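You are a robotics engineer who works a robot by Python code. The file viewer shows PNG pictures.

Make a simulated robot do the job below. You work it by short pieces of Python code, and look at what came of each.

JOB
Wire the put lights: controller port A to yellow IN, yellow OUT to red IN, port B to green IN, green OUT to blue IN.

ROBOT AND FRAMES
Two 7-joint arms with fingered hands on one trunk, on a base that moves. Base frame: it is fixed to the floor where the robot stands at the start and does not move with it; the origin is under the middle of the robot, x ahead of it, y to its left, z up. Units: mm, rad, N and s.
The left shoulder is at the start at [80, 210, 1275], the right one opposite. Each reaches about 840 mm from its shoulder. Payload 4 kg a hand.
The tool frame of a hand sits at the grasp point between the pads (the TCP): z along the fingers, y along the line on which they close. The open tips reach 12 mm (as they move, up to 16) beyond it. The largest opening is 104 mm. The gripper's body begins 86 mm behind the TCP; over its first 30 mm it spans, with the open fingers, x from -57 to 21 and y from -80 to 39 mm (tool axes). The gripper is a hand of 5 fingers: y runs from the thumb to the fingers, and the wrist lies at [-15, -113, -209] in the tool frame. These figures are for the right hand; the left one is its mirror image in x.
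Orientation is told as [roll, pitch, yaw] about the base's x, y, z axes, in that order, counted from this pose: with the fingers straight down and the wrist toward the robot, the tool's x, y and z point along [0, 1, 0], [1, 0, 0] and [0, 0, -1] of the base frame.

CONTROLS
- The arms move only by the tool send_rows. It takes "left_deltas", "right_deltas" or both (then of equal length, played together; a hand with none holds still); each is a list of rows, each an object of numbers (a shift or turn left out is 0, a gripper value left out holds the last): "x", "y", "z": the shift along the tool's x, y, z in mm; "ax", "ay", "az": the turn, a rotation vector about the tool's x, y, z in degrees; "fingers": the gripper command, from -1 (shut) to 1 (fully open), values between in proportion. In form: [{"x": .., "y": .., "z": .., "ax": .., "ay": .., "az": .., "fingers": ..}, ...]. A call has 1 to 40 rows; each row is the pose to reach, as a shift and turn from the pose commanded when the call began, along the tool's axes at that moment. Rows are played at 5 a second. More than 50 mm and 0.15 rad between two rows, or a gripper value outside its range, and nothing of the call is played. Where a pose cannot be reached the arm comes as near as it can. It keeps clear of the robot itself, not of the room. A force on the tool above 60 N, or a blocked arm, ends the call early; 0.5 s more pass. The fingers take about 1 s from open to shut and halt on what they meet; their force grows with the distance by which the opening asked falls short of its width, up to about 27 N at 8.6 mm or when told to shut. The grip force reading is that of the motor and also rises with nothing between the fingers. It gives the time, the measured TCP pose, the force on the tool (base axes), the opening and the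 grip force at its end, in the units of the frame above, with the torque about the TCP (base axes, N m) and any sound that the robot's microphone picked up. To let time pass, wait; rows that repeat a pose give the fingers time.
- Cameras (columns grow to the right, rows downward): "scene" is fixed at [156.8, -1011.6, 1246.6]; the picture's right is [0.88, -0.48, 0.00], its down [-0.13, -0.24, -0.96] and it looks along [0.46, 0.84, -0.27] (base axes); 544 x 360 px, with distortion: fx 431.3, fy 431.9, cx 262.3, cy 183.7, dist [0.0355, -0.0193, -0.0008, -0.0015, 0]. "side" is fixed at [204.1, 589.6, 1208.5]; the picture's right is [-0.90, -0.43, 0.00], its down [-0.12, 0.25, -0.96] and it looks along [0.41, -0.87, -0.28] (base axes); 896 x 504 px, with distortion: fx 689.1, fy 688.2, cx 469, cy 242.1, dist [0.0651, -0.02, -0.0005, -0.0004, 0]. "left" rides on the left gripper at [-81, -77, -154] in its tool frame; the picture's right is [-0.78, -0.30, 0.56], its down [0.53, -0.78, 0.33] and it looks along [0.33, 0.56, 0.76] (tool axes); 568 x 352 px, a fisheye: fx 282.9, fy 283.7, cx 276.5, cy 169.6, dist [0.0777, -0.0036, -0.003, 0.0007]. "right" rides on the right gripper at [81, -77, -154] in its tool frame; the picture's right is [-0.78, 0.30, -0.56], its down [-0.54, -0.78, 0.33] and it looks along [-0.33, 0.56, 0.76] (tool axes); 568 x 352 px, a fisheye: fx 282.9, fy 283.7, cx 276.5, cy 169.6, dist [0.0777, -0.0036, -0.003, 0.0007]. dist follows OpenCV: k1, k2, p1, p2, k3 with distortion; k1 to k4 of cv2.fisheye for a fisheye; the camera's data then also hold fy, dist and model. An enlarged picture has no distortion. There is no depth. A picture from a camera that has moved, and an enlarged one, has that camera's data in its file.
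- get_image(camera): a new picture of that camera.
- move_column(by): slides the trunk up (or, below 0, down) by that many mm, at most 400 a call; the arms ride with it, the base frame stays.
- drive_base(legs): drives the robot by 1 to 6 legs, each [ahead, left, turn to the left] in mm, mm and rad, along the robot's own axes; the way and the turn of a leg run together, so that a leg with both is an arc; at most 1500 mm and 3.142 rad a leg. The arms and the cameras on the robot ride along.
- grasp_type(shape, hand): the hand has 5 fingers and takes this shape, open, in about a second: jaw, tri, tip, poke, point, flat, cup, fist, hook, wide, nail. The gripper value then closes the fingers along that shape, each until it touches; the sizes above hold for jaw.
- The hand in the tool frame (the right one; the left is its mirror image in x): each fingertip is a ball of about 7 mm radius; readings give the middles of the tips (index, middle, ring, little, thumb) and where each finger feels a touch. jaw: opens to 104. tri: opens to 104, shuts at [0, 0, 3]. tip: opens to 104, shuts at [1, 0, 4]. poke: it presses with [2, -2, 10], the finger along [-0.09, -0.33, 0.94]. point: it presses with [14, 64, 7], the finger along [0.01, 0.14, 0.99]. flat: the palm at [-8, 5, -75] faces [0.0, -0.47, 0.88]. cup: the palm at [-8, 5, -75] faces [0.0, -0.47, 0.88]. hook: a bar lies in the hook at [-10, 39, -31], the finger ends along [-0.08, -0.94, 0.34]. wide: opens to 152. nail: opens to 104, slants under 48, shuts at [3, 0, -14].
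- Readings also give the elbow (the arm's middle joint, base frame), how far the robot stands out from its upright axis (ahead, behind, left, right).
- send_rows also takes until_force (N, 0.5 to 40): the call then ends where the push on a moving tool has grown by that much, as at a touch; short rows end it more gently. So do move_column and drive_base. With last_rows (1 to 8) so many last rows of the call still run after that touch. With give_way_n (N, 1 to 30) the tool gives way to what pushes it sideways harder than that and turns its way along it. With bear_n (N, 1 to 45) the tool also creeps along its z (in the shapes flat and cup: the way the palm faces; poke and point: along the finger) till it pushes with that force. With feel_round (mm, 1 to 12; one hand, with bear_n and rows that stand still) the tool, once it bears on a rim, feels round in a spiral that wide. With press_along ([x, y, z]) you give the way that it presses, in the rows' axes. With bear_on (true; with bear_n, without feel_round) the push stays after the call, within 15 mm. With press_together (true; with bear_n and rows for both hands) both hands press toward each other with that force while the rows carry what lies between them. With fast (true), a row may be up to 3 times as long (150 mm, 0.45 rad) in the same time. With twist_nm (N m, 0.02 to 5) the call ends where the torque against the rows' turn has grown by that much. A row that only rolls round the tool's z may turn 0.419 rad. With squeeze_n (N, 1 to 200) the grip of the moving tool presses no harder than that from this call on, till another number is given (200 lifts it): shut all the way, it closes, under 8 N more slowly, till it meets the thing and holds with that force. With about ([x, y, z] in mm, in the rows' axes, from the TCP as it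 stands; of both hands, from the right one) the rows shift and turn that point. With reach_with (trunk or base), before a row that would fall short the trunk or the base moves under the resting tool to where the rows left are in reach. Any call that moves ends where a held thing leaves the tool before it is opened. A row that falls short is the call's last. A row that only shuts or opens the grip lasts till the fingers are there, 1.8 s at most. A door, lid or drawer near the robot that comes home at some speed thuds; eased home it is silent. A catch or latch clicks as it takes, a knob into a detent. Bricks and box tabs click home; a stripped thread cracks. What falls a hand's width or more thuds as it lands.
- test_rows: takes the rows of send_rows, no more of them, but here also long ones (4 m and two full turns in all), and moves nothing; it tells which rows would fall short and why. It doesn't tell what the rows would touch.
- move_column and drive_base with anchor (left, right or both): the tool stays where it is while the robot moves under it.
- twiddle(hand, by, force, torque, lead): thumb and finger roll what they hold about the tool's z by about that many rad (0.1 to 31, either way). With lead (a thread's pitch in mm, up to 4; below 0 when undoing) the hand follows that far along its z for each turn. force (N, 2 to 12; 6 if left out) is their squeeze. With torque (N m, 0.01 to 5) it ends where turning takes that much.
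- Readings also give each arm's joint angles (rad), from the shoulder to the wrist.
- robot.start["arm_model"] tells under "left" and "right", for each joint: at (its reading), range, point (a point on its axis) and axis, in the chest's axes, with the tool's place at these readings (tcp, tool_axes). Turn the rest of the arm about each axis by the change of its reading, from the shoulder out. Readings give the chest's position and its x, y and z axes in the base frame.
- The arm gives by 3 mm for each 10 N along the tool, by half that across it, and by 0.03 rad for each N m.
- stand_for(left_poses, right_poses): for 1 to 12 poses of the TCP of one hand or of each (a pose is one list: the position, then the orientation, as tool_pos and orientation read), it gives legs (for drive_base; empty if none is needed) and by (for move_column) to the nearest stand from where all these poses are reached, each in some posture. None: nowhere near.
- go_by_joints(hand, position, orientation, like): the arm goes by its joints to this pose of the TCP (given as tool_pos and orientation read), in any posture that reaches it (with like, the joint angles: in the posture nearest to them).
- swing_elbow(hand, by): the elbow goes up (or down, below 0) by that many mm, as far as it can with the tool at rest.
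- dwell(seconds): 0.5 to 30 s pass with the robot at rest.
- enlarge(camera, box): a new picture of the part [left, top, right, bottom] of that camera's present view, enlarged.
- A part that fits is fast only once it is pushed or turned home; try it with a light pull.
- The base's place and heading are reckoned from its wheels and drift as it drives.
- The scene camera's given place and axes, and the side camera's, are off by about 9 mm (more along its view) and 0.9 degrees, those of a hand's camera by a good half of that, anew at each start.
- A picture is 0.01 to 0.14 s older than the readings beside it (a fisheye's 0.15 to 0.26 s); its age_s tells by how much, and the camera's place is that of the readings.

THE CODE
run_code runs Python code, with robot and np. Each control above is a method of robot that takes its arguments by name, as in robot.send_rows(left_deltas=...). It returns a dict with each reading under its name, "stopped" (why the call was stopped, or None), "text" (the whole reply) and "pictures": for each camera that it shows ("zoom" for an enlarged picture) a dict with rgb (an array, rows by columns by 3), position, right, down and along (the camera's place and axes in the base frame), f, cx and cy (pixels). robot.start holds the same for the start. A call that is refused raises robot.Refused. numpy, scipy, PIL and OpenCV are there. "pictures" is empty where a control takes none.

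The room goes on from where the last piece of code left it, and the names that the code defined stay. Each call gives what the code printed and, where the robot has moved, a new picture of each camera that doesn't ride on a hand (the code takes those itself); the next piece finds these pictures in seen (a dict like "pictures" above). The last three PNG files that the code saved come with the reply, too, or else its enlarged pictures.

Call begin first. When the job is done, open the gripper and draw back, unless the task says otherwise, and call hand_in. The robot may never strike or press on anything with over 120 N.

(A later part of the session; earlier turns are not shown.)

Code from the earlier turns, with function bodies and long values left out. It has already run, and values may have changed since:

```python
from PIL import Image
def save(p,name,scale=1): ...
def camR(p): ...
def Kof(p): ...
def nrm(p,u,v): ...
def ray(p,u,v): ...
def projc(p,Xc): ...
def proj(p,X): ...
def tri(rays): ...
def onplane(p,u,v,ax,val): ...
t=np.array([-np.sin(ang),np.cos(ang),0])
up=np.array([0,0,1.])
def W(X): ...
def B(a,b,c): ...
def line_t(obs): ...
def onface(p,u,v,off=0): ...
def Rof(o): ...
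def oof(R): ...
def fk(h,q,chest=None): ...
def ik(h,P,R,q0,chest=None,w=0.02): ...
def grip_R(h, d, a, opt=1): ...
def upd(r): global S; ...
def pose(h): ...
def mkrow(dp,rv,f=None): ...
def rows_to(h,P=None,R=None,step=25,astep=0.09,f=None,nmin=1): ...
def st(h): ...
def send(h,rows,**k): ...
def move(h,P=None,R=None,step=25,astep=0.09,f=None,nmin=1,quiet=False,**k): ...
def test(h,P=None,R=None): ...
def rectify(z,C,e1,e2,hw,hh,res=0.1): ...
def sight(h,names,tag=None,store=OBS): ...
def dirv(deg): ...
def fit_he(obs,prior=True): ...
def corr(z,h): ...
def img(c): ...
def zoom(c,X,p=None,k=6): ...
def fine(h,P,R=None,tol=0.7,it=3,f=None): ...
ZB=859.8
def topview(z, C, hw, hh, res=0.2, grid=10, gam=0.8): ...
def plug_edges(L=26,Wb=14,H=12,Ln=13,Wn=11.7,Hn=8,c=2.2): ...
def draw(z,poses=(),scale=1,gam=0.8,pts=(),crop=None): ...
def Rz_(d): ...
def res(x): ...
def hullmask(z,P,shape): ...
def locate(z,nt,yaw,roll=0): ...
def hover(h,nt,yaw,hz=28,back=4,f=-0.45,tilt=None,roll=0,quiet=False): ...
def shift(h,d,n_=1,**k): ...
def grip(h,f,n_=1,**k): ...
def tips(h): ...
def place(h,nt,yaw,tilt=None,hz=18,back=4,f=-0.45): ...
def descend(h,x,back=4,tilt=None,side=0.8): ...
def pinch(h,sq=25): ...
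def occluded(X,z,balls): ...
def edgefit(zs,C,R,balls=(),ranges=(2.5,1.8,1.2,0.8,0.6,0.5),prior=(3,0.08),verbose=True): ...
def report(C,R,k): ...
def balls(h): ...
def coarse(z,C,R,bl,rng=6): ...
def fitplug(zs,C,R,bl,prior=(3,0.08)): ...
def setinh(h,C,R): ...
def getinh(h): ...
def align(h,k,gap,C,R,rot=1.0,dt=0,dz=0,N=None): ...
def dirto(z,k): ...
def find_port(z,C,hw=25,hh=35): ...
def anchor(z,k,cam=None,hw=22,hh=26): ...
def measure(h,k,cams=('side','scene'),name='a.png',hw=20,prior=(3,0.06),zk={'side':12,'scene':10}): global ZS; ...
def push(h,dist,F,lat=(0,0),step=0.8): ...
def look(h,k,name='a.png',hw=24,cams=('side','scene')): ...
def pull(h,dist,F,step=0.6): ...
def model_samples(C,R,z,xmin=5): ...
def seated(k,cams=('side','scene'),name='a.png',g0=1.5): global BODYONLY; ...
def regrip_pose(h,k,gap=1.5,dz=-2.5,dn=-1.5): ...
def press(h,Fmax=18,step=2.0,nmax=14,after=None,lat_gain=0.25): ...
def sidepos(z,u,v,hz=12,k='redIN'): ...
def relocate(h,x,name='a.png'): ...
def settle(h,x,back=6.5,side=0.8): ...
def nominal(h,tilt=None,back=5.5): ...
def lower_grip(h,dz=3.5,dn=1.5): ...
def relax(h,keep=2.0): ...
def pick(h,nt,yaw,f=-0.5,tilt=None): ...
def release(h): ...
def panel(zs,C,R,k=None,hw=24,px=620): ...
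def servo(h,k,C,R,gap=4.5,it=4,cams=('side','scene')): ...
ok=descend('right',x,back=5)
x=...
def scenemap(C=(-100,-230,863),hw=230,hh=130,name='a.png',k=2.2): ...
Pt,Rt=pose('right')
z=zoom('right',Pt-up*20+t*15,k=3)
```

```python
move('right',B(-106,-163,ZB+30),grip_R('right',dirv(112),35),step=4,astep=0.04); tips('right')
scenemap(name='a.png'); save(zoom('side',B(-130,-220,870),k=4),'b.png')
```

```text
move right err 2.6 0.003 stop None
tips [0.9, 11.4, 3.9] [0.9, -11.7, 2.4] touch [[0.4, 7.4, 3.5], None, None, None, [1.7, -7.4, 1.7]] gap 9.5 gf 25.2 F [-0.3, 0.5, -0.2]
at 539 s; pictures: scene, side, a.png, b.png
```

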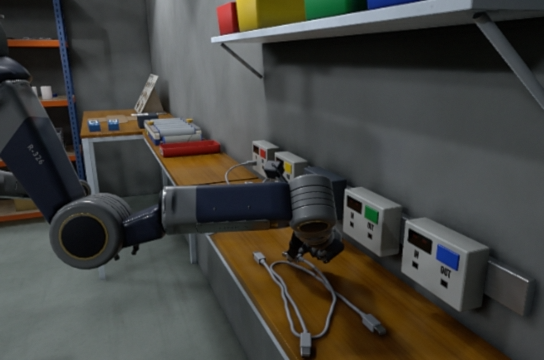

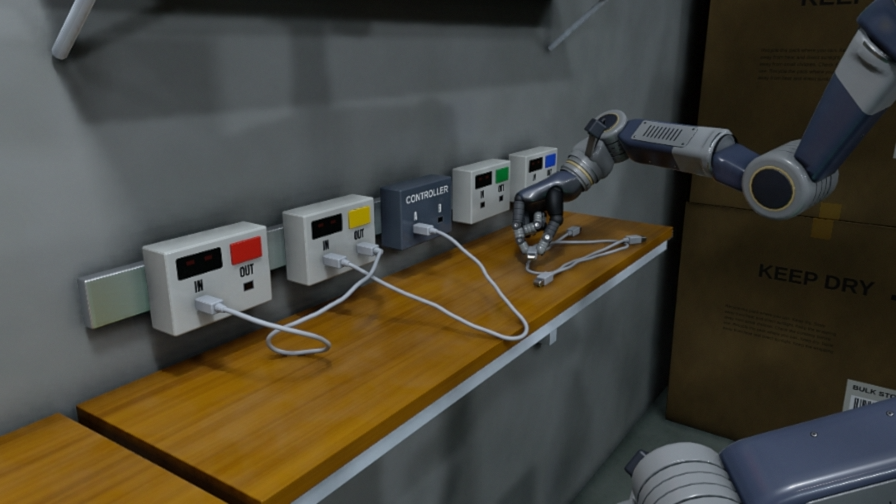

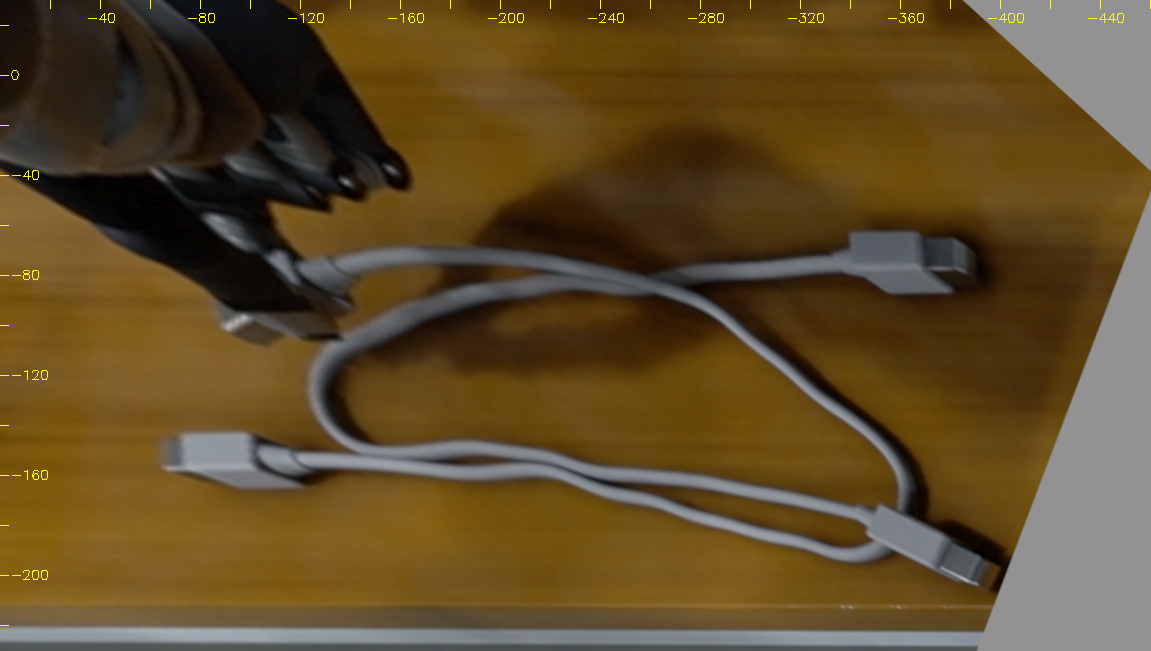

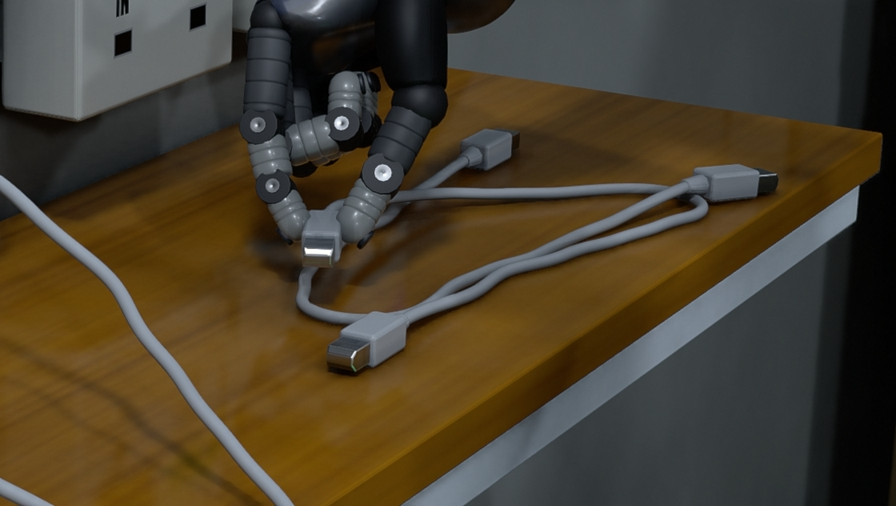

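```python
move('right',B(-122,-168,ZB+26),grip_R('right',dirv(108),35),step=4,astep=0.04)
scenemap(name='a.png')
Pt,Rt=pose('right'); z=zoom('right',Pt-up*14+t*15,k=3); Image.fromarray(topview(z,(-120,-160,866),70,70,res=0.25,grid=10)).save('c.png')
```

```text
move right err 3.2 0.005 stop None
at 540 s; pictures: scene, side, a.png, c.png
```

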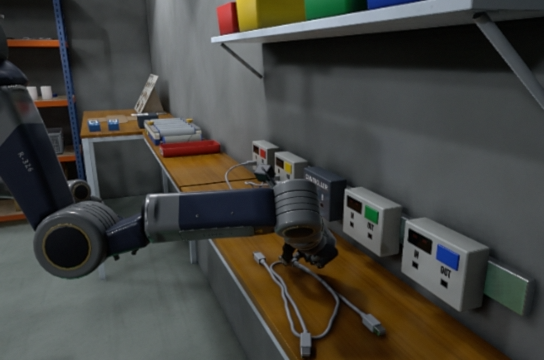

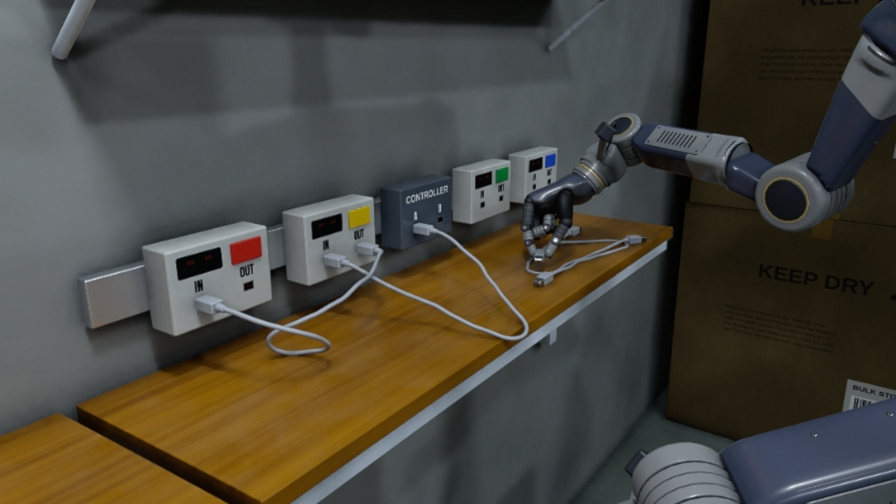

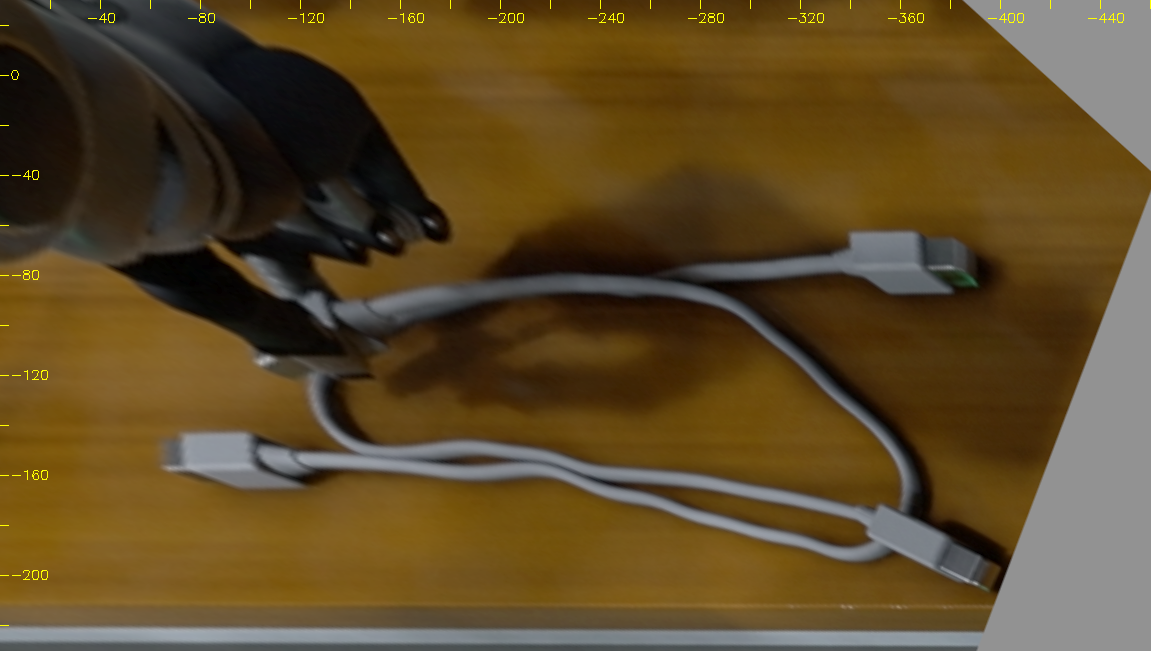

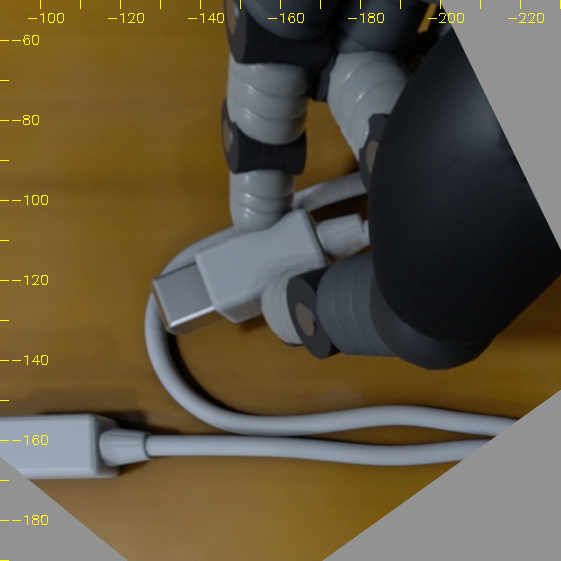

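```python
place('right',(-125,-171),102,hz=10,back=5,f=-0.56)
move('right',B(-130,-430,985),grip_R('right',dirv(95),35))
p=img('right'); save(p,'a.png',2)
z=zoom('right',B(-140,-300,863),p,k=1.8)
Image.fromarray(topview(p,(-110,-250,866),200,130,res=0.4,grid=20)).save('b.png'); save(z,'c.png',1.5)
```

```text
tips [0.9, 11.4, 3.9] [0.9, -11.7, 2.4] touch [[1.3, 8.6, 4.4], None, None, None, [1.3, -6.9, 2.2]] gap 9.5 gf 24.7 F [0.5, 0.3, 0.2]
  move right err 3.6 0.000 stop stopped in row 6 (right hand): the force on the tool changed by as much as was asked; the commanded pose now lies on the row's line, as far along as the tool got
down [-124.17 -175.93  872.4 ]
  move right err 4.0 0.009 stop None
at 550 s; pictures: scene, side, a.png, b.png, c.png
```

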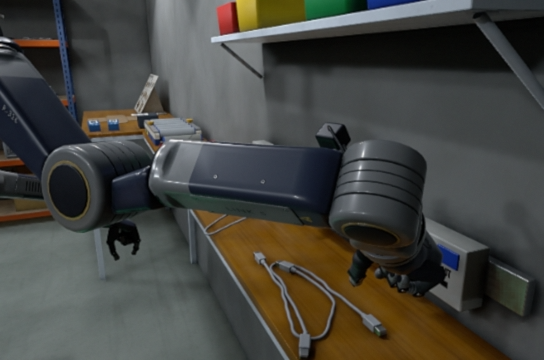

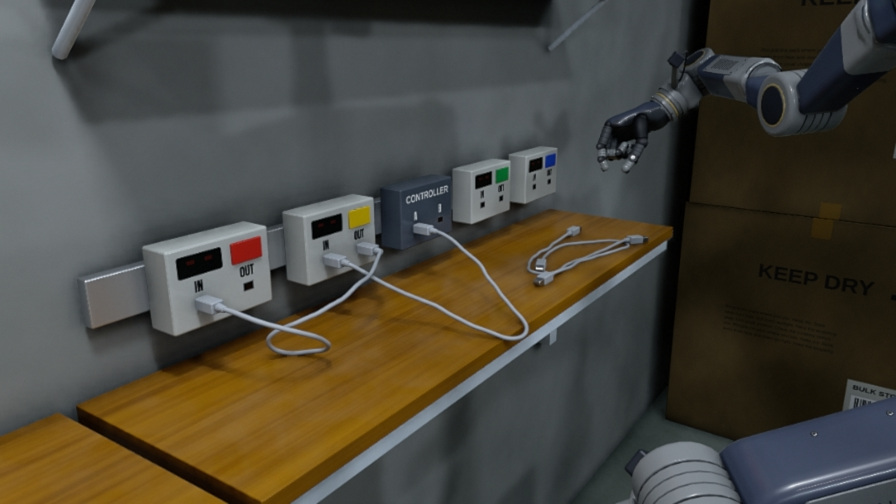

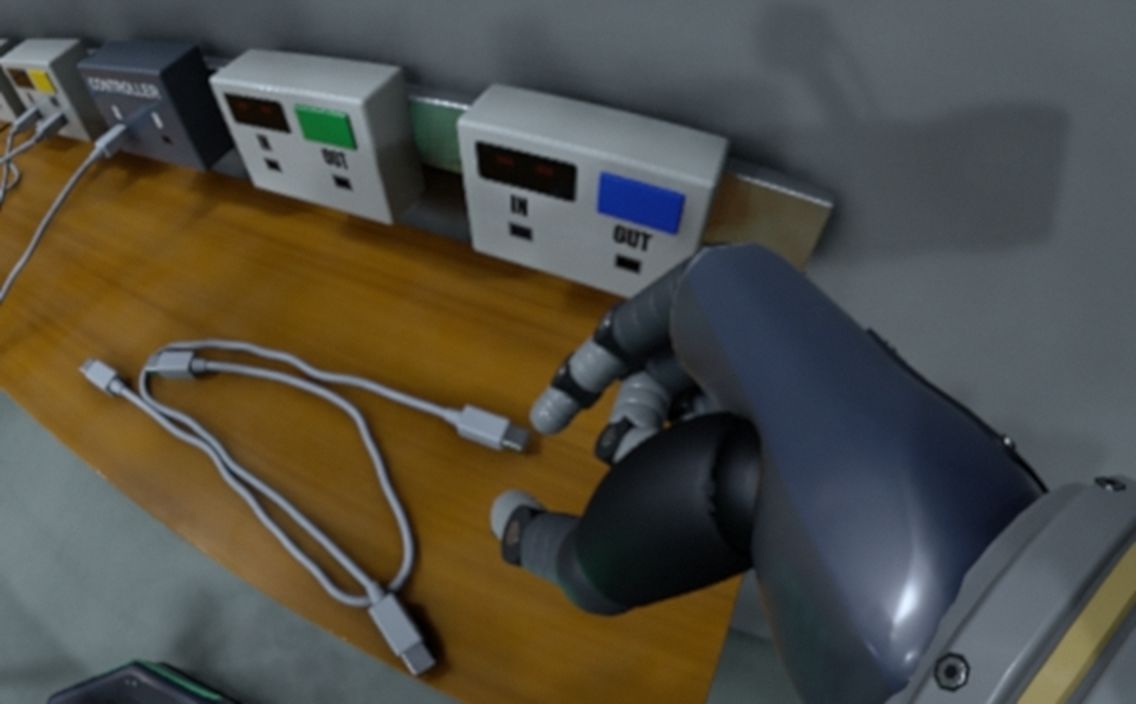

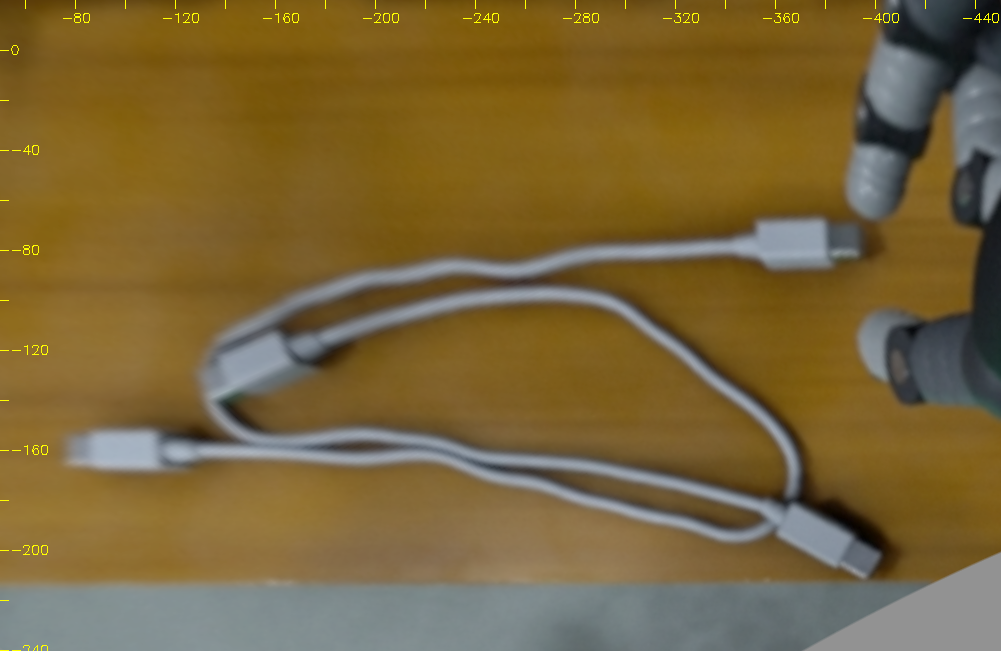

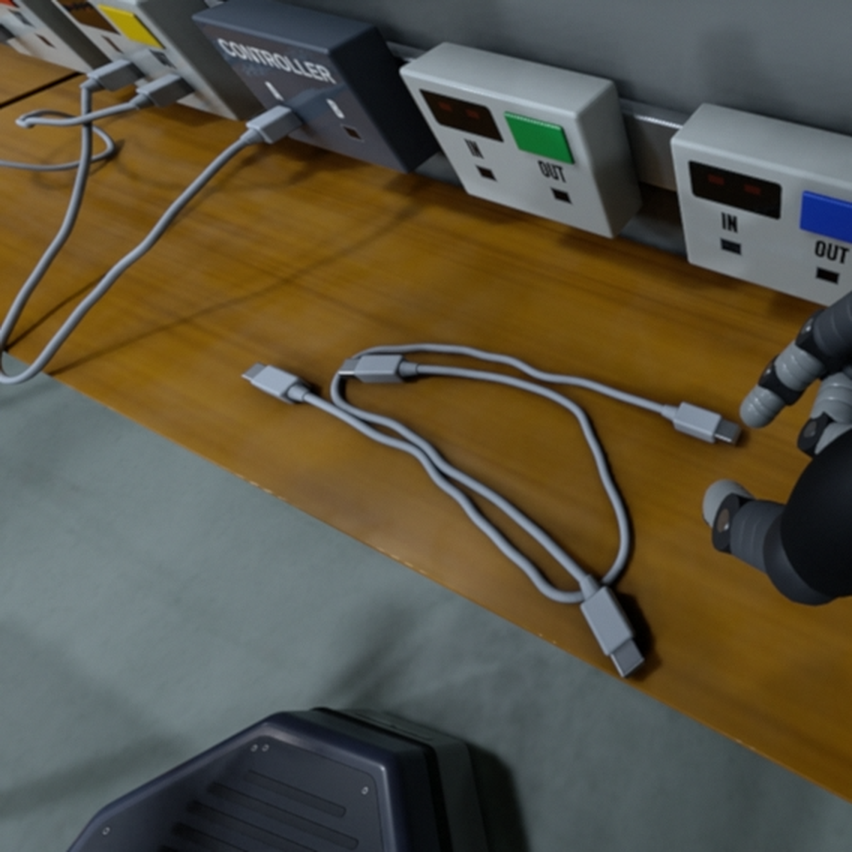

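```python
def pick_rev(h,nt,yaw,f=-0.52,back=2.5):
    hy=yaw+180; d=dirv(hy); R=grip_R(h,d,35); P=B(nt[0],nt[1],ZB+45)-d*25
    move(h,P+up*25,R,f=f,quiet=True); move(h,P,R,step=12,quiet=True)
    x=relocate(h,np.array([nt[0],nt[1],yaw])); xr=x+[0,0,180]
    return x,xr
x,xr=pick_rev('right',(-194,-376),-118); st('right')
save(zoom('side',B(-194,-376,868),k=12),'b.png')
```

```text
plug [-190.85 -373.43 -119.28] score 1.21 in tool [ 1.35 -0.07 48.91]
right W [-204.64 -398.95  905.2 ] P [ 430.4 -617.4  905.2] F [-0.2, -1.0, 0.1] gap 28.2 gf 0.0 q [ 1.14  0.4  -0.07  1.37  0.79 -1.34 -0.24] stop None
at 553 s; pictures: scene, side, a.png, b.png
```

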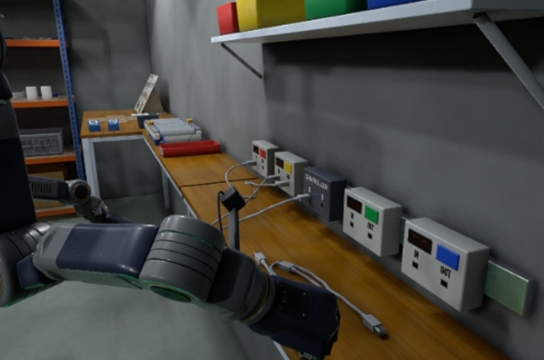

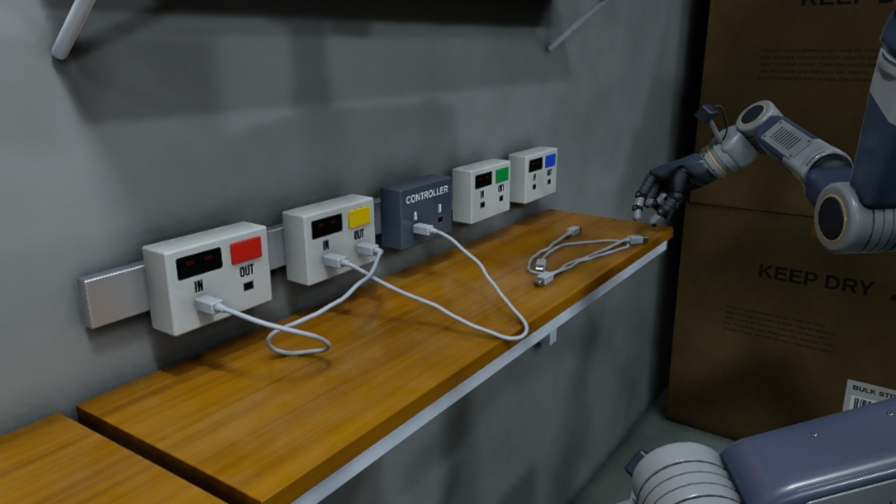

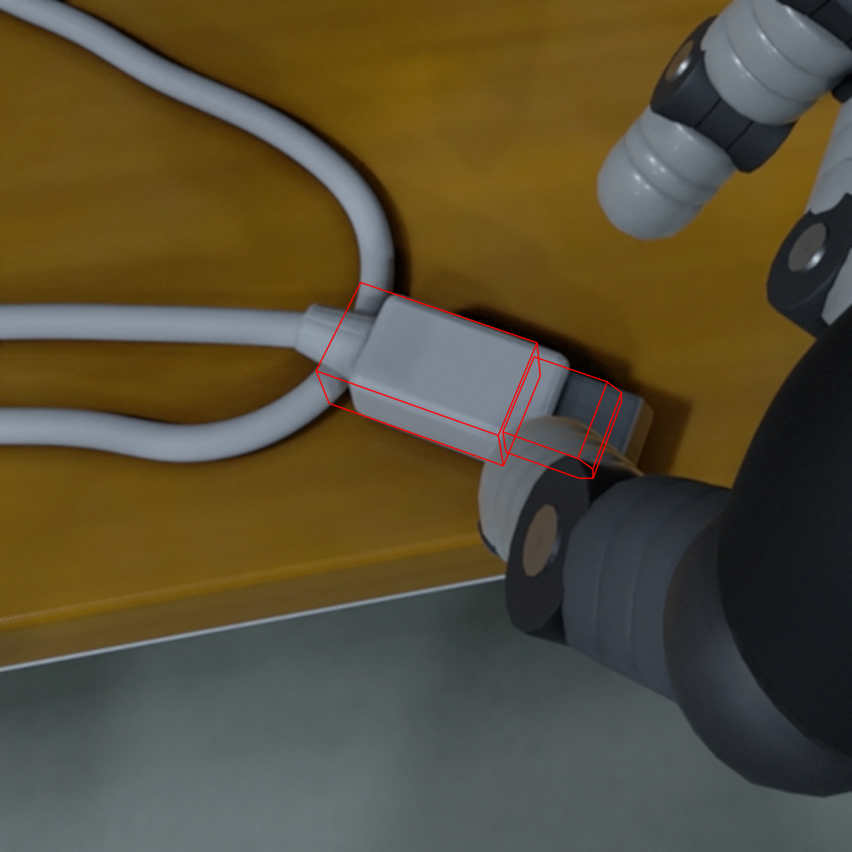

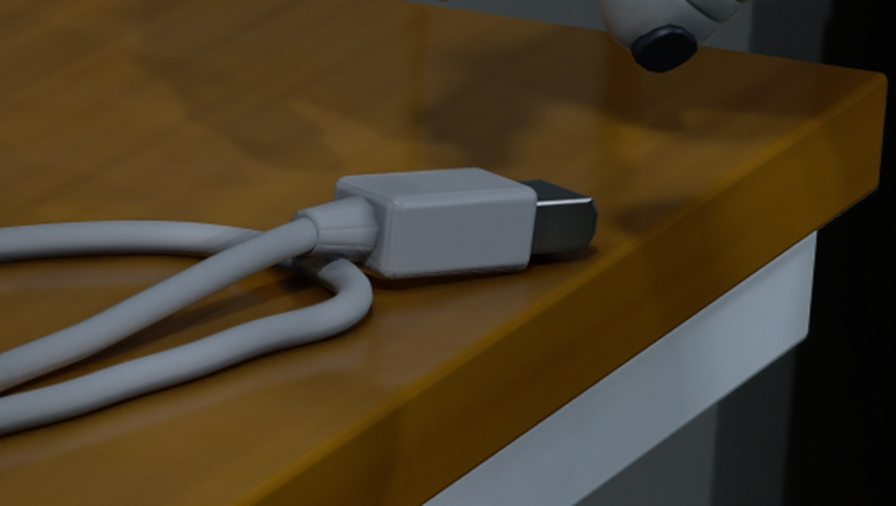

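```python
xr=np.array([-193.5,-378.3,60.7])
ok=descend('right',xr,back=2)
Pt,Rt=pose('right'); save(zoom('right',Pt,k=4),'a.png',1.3)
if ok:
    pinch('right'); save(zoom('right',Pt,k=4),'b.png',1.3)
    shift('right',up*12,3); tips('right'); save(zoom('side',Pt,k=10),'c.png')
```

```text
move right err 4.9 0.000 stop stopped in row 7 (right hand): the force on the tool changed by as much as was asked; the commanded pose now lies on the row's line, as far along as the tool got
down [-192.04 -380.38  871.4 ] target [-193.78 -380.44  871.8 ] touch [[1.0, 8.0, 2.0], None, None, None, [0.5, -7.4, 2.3]] F [0.0, 0.1, 0.0]
tips [0.9, 8.3, 4.9] [-0.4, -19.5, 3.1] touch [[-0.2, 3.1, 4.0], None, None, None, [-0.3, -14.1, 3.1]] gap 9.3 gf 2.9 F [-0.4, 0.1, 1.4]
tips [0.4, 6.2, 4.5] [-0.5, -18.3, 3.2] touch [[0.8, 1.8, 3.8], None, None, None, [-0.3, -13.2, 2.7]] gap 8.6 gf 11.3 F [-0.7, -0.2, 0.3]
tips [0.4, 6.2, 4.5] [-0.5, -18.3, 3.2] touch [[0.6, 2.7, 3.9], None, None, None, [-0.5, -13.0, 3.0]] gap 8.5 gf 11.6 F [0.5, 0.7, 0.5]
at 563 s; pictures: scene, side, a.png, b.png, c.png
```

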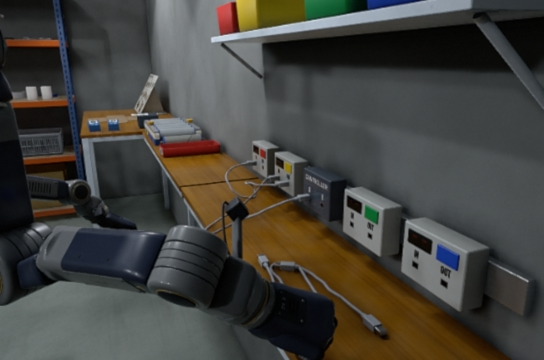

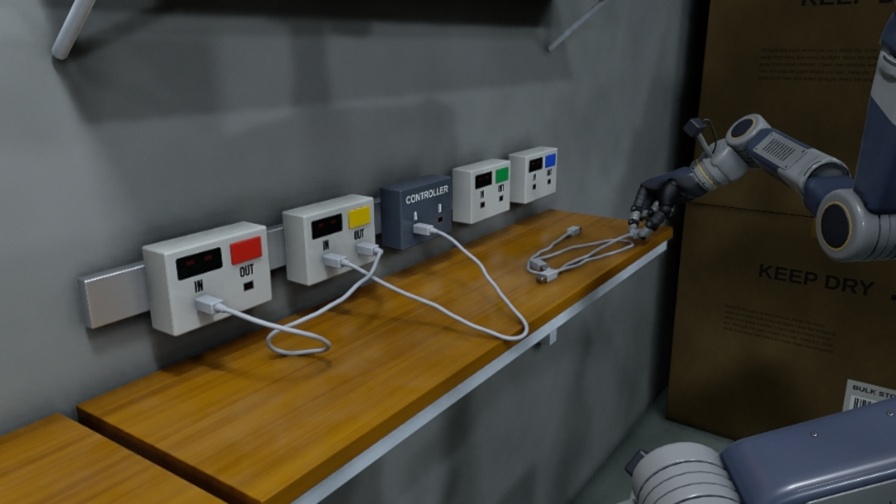

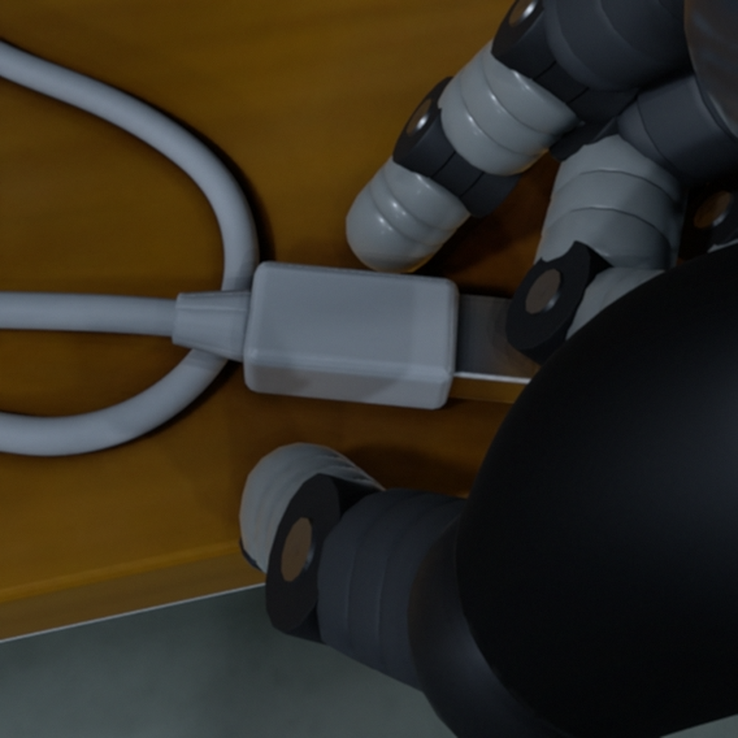

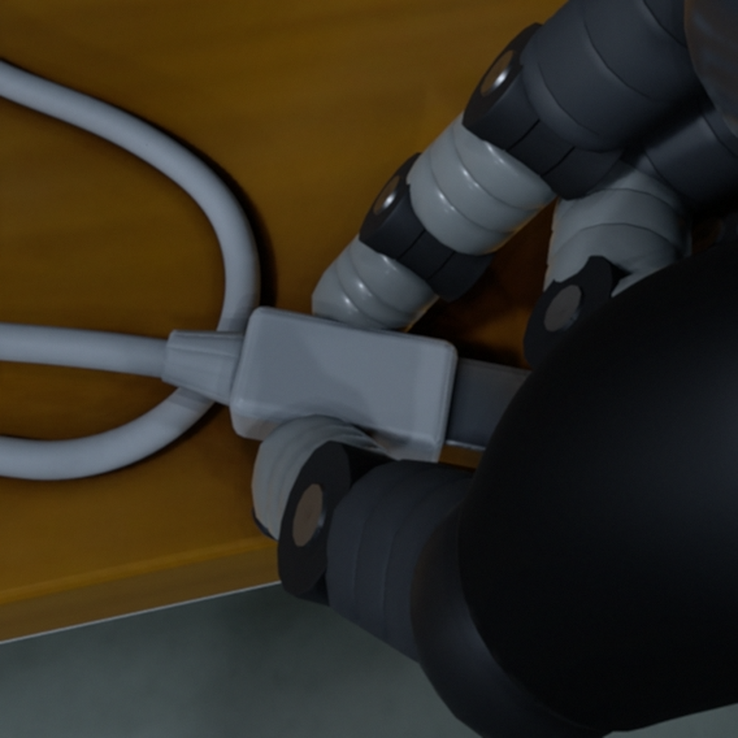

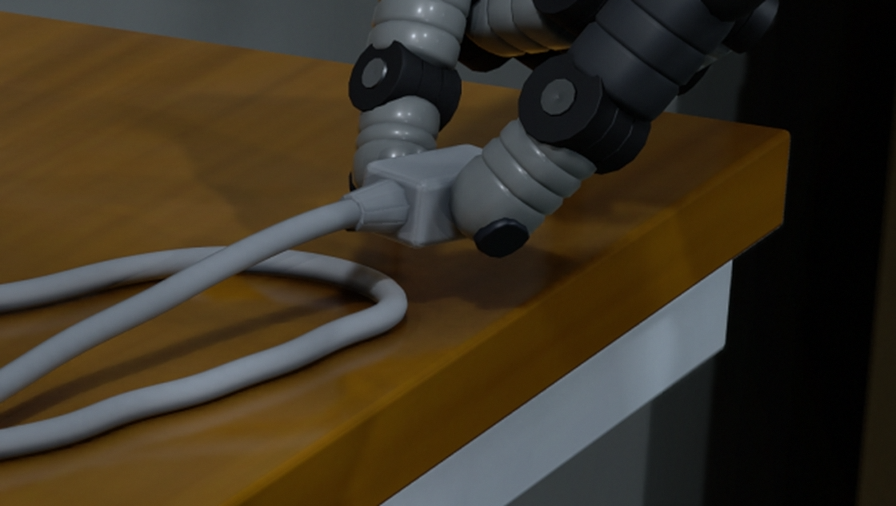

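```python
move('right',B(-165,-345,ZB+105),grip_R('right',dirv(72),35),step=8); tips('right')
save(zoom('side',B(-120,-240,900),k=3.5),'a.png')
move('right',B(-85,-315,ZB+160),grip_R('right',dirv(82),35),step=8); tips('right')
save(zoom('side',B(-120,-240,920),k=3.2),'b.png')
p=img('right'); save(zoom('right',B(-120,-190,870),p,k=2),'c.png',1.5)
```

```text
move right err 2.6 0.005 stop None
tips [2.0, 6.1, 4.1] [0.9, -18.5, 2.4] touch [[0.4, 2.2, 4.0], None, None, None, [0.8, -13.1, 3.1]] gap 9.2 gf 11.5 F [-0.6, 0.1, 0.0]
  move right err 1.4 0.006 stop None
tips [2.0, 6.1, 4.1] [0.9, -18.5, 2.4] touch [[1.3, 2.5, 4.1], None, None, None, [0.7, -13.3, 3.6]] gap 9.2 gf 11.6 F [0.0, -0.5, -0.1]
at 569 s; pictures: scene, side, a.png, b.png, c.png
```

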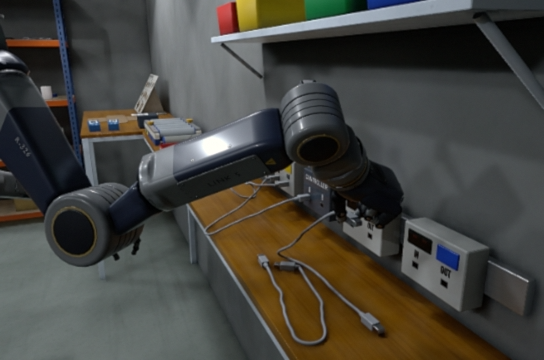

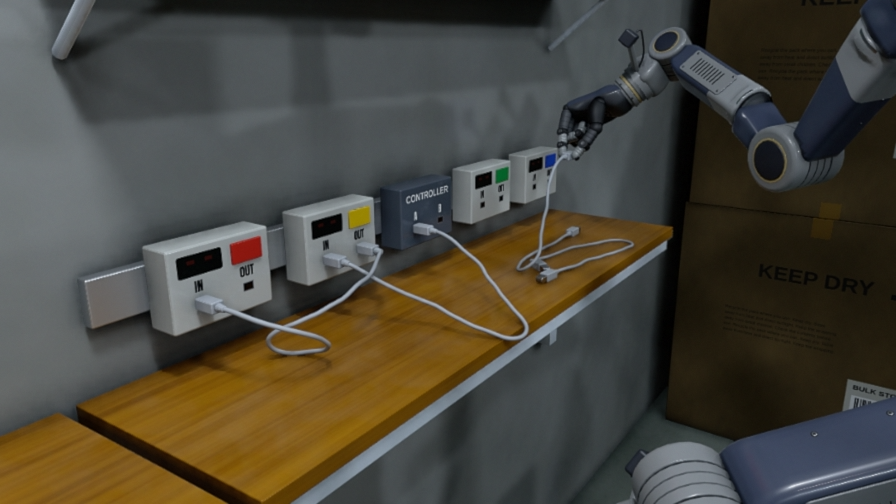

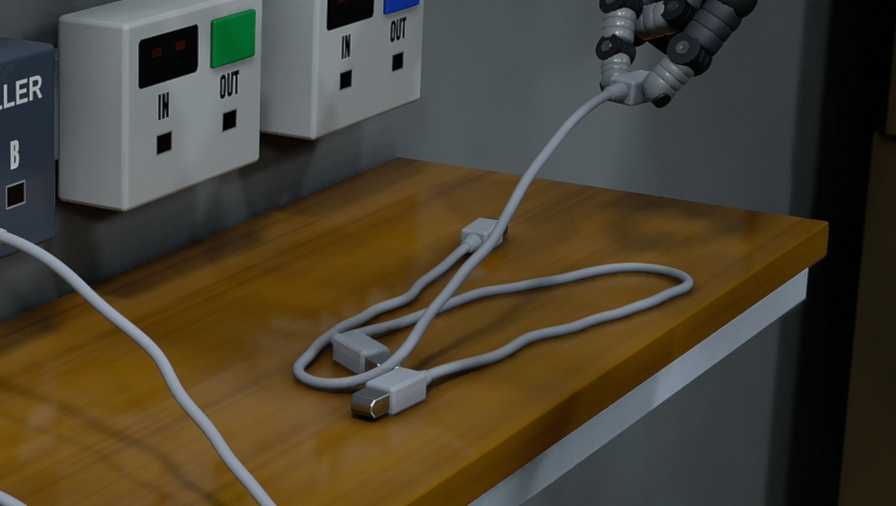

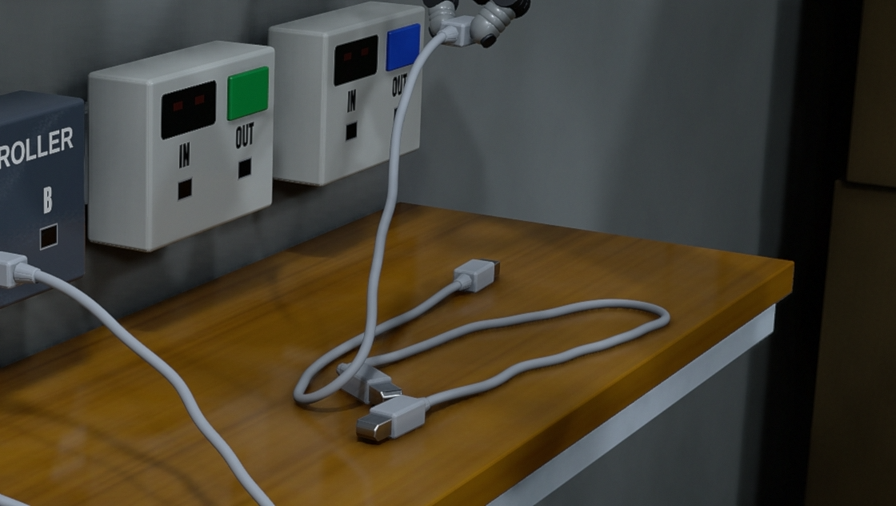

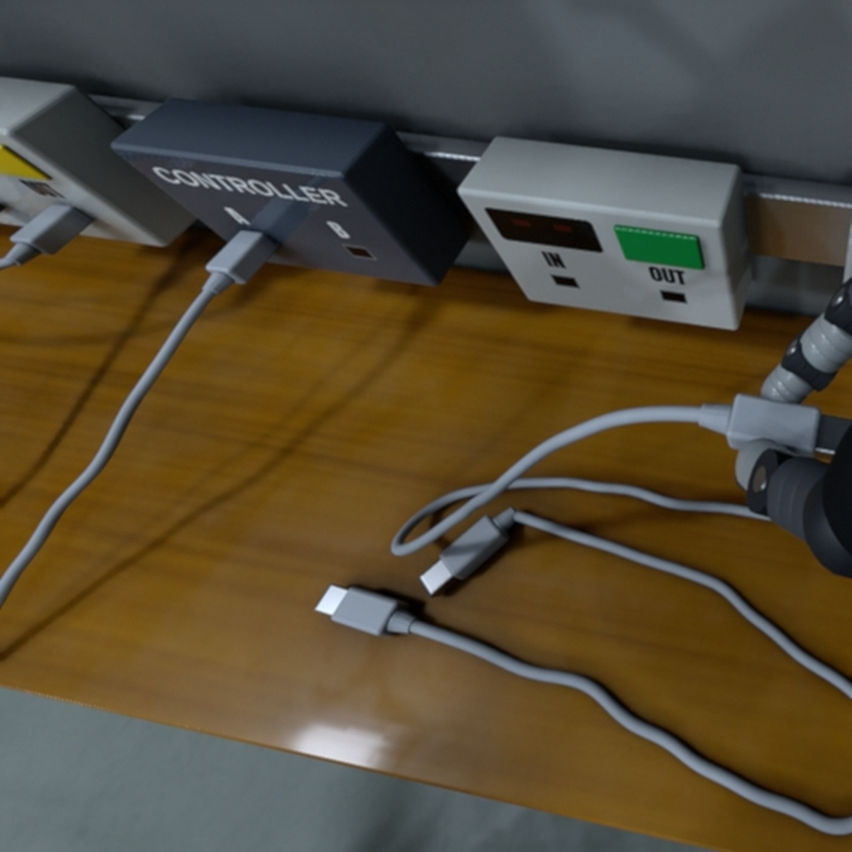

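```python
move('right',B(-72,-375,ZB+180),grip_R('right',dirv(82),35),step=7); tips('right')
save(zoom('side',B(-120,-260,920),k=3.2),'a.png')
move('right',B(-80,-440,ZB+170),grip_R('right',dirv(82),35),step=7); tips('right'); st('right')
save(zoom('side',B(-120,-280,920),k=3.2),'b.png')
p=img('right'); Image.fromarray(topview(p,(-100,-260,864),200,130,res=0.4,grid=20)).save('c.png')
```

```text
move right err 1.6 0.004 stop None
tips [2.0, 6.1, 4.1] [0.9, -18.5, 2.4] touch [[0.8, 1.7, 3.7], None, None, None, [1.2, -13.1, 3.7]] gap 9.2 gf 11.0 F [0.4, -1.1, 0.2]
  move right err 2.7 0.005 stop None
tips [2.0, 6.1, 4.1] [1.1, -19.0, 3.5] touch [[1.0, 1.4, 4.6], None, None, None, [2.1, -12.8, 3.1]] gap 8.5 gf 11.3 F [-0.5, 0.2, 0.5]
right W [ -79.45 -438.04 1028.  ] P [ 548.8 -673.8 1028. ] F [-0.5, 0.2, 0.5] gap 8.5 gf 11.3 q [ 0.98  1.14 -0.09  0.57  0.9  -1.46 -0.43] stop None
at 577 s; pictures: scene, side, a.png, b.png, c.png
```

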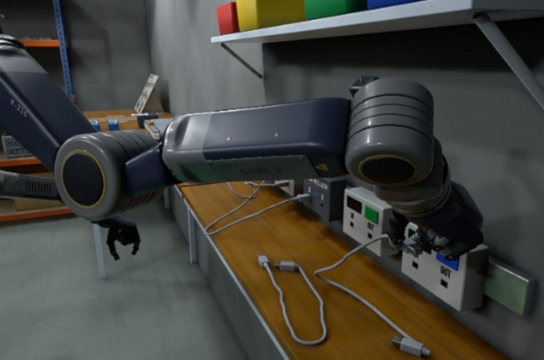

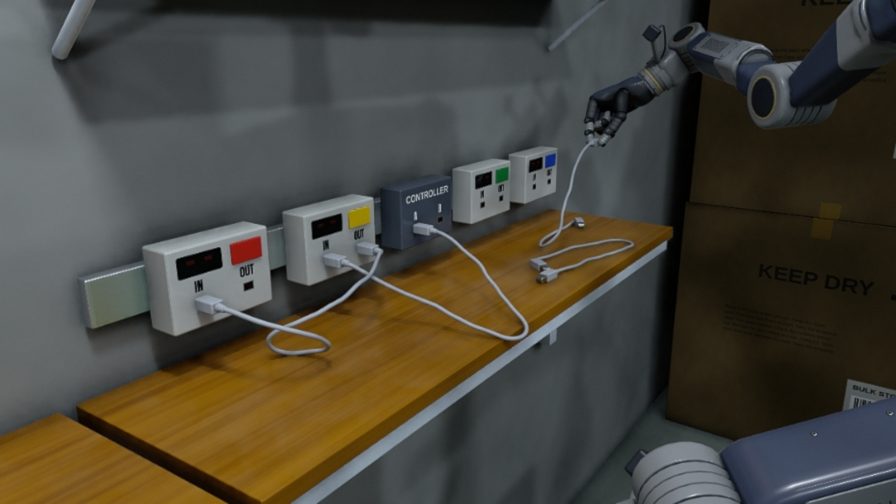

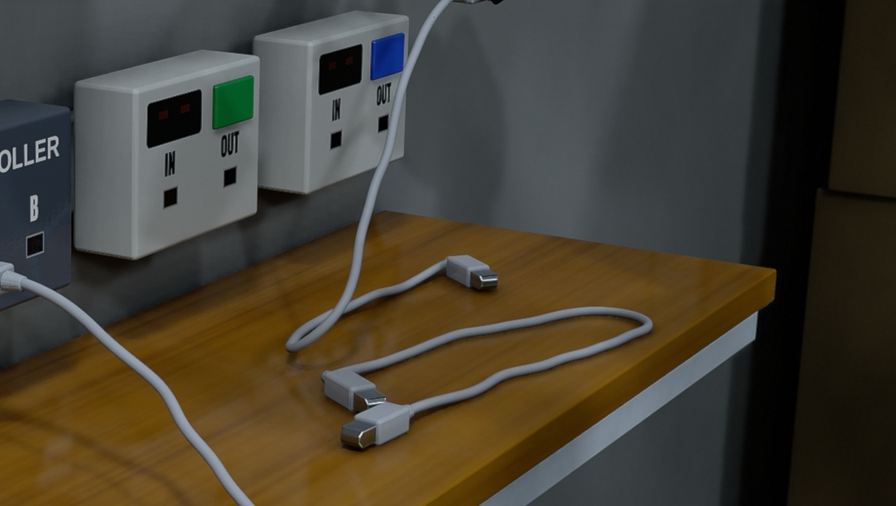

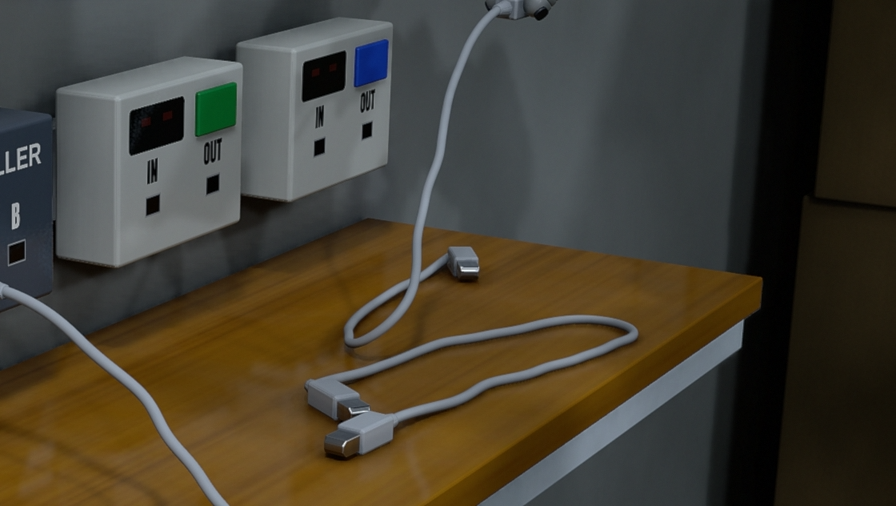

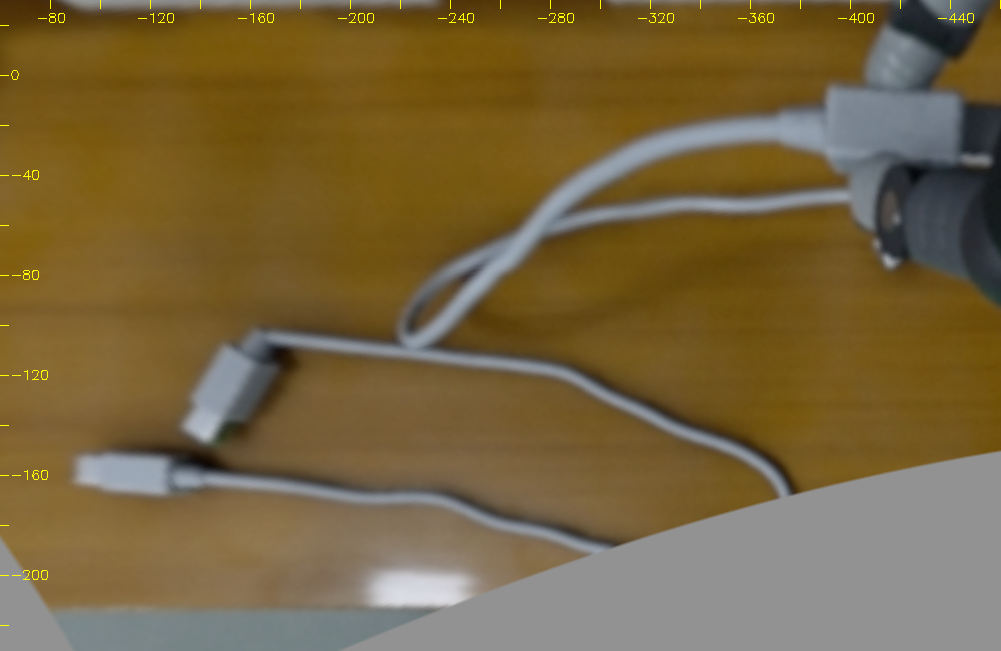

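```python
move('right',B(-100,-440,ZB+90),grip_R('right',dirv(78),35),step=7); tips('right'); st('right')
save(zoom('side',B(-120,-280,900),k=3.2),'a.png')
move('right',B(-108,-445,ZB+40),grip_R('right',dirv(74),35),step=7); tips('right'); st('right')
save(zoom('side',B(-120,-280,900),k=3.2),'b.png')
p=img('right'); Image.fromarray(topview(p,(-100,-300,864),200,130,res=0.4,grid=20)).save('c.png')
```

```text
move right err 1.7 0.002 stop None
tips [3.0, 7.8, 3.8] [1.5, -17.9, 2.8] touch [[2.5, 1.8, 3.5], None, None, None, [1.5, -13.0, 3.5]] gap 8.2 gf 11.7 F [0.5, -0.3, -0.4]
right W [ -98.74 -439.48  950.8 ] P [ 529.5 -672.5  950.8] F [0.5, -0.3, -0.4] gap 8.2 gf 11.7 q [ 1.02  0.96 -0.11  0.64  0.92 -1.35 -0.47] stop None
  move right err 1.8 0.006 stop None
tips [3.0, 7.8, 3.8] [2.2, -18.4, 3.2] touch [[3.0, 2.4, 3.7], None, None, None, [2.0, -13.1, 3.4]] gap 8.3 gf 11.1 F [0.5, -0.6, 0.0]
right W [-109.15 -445.82  900.9 ] P [ 518.3 -677.3  900.9] F [0.5, -0.6, 0.0] gap 8.3 gf 11.1 q [ 1.03  0.88 -0.09  0.61  0.92 -1.24 -0.53] stop None
at 586 s; pictures: scene, side, a.png, b.png, c.png
```

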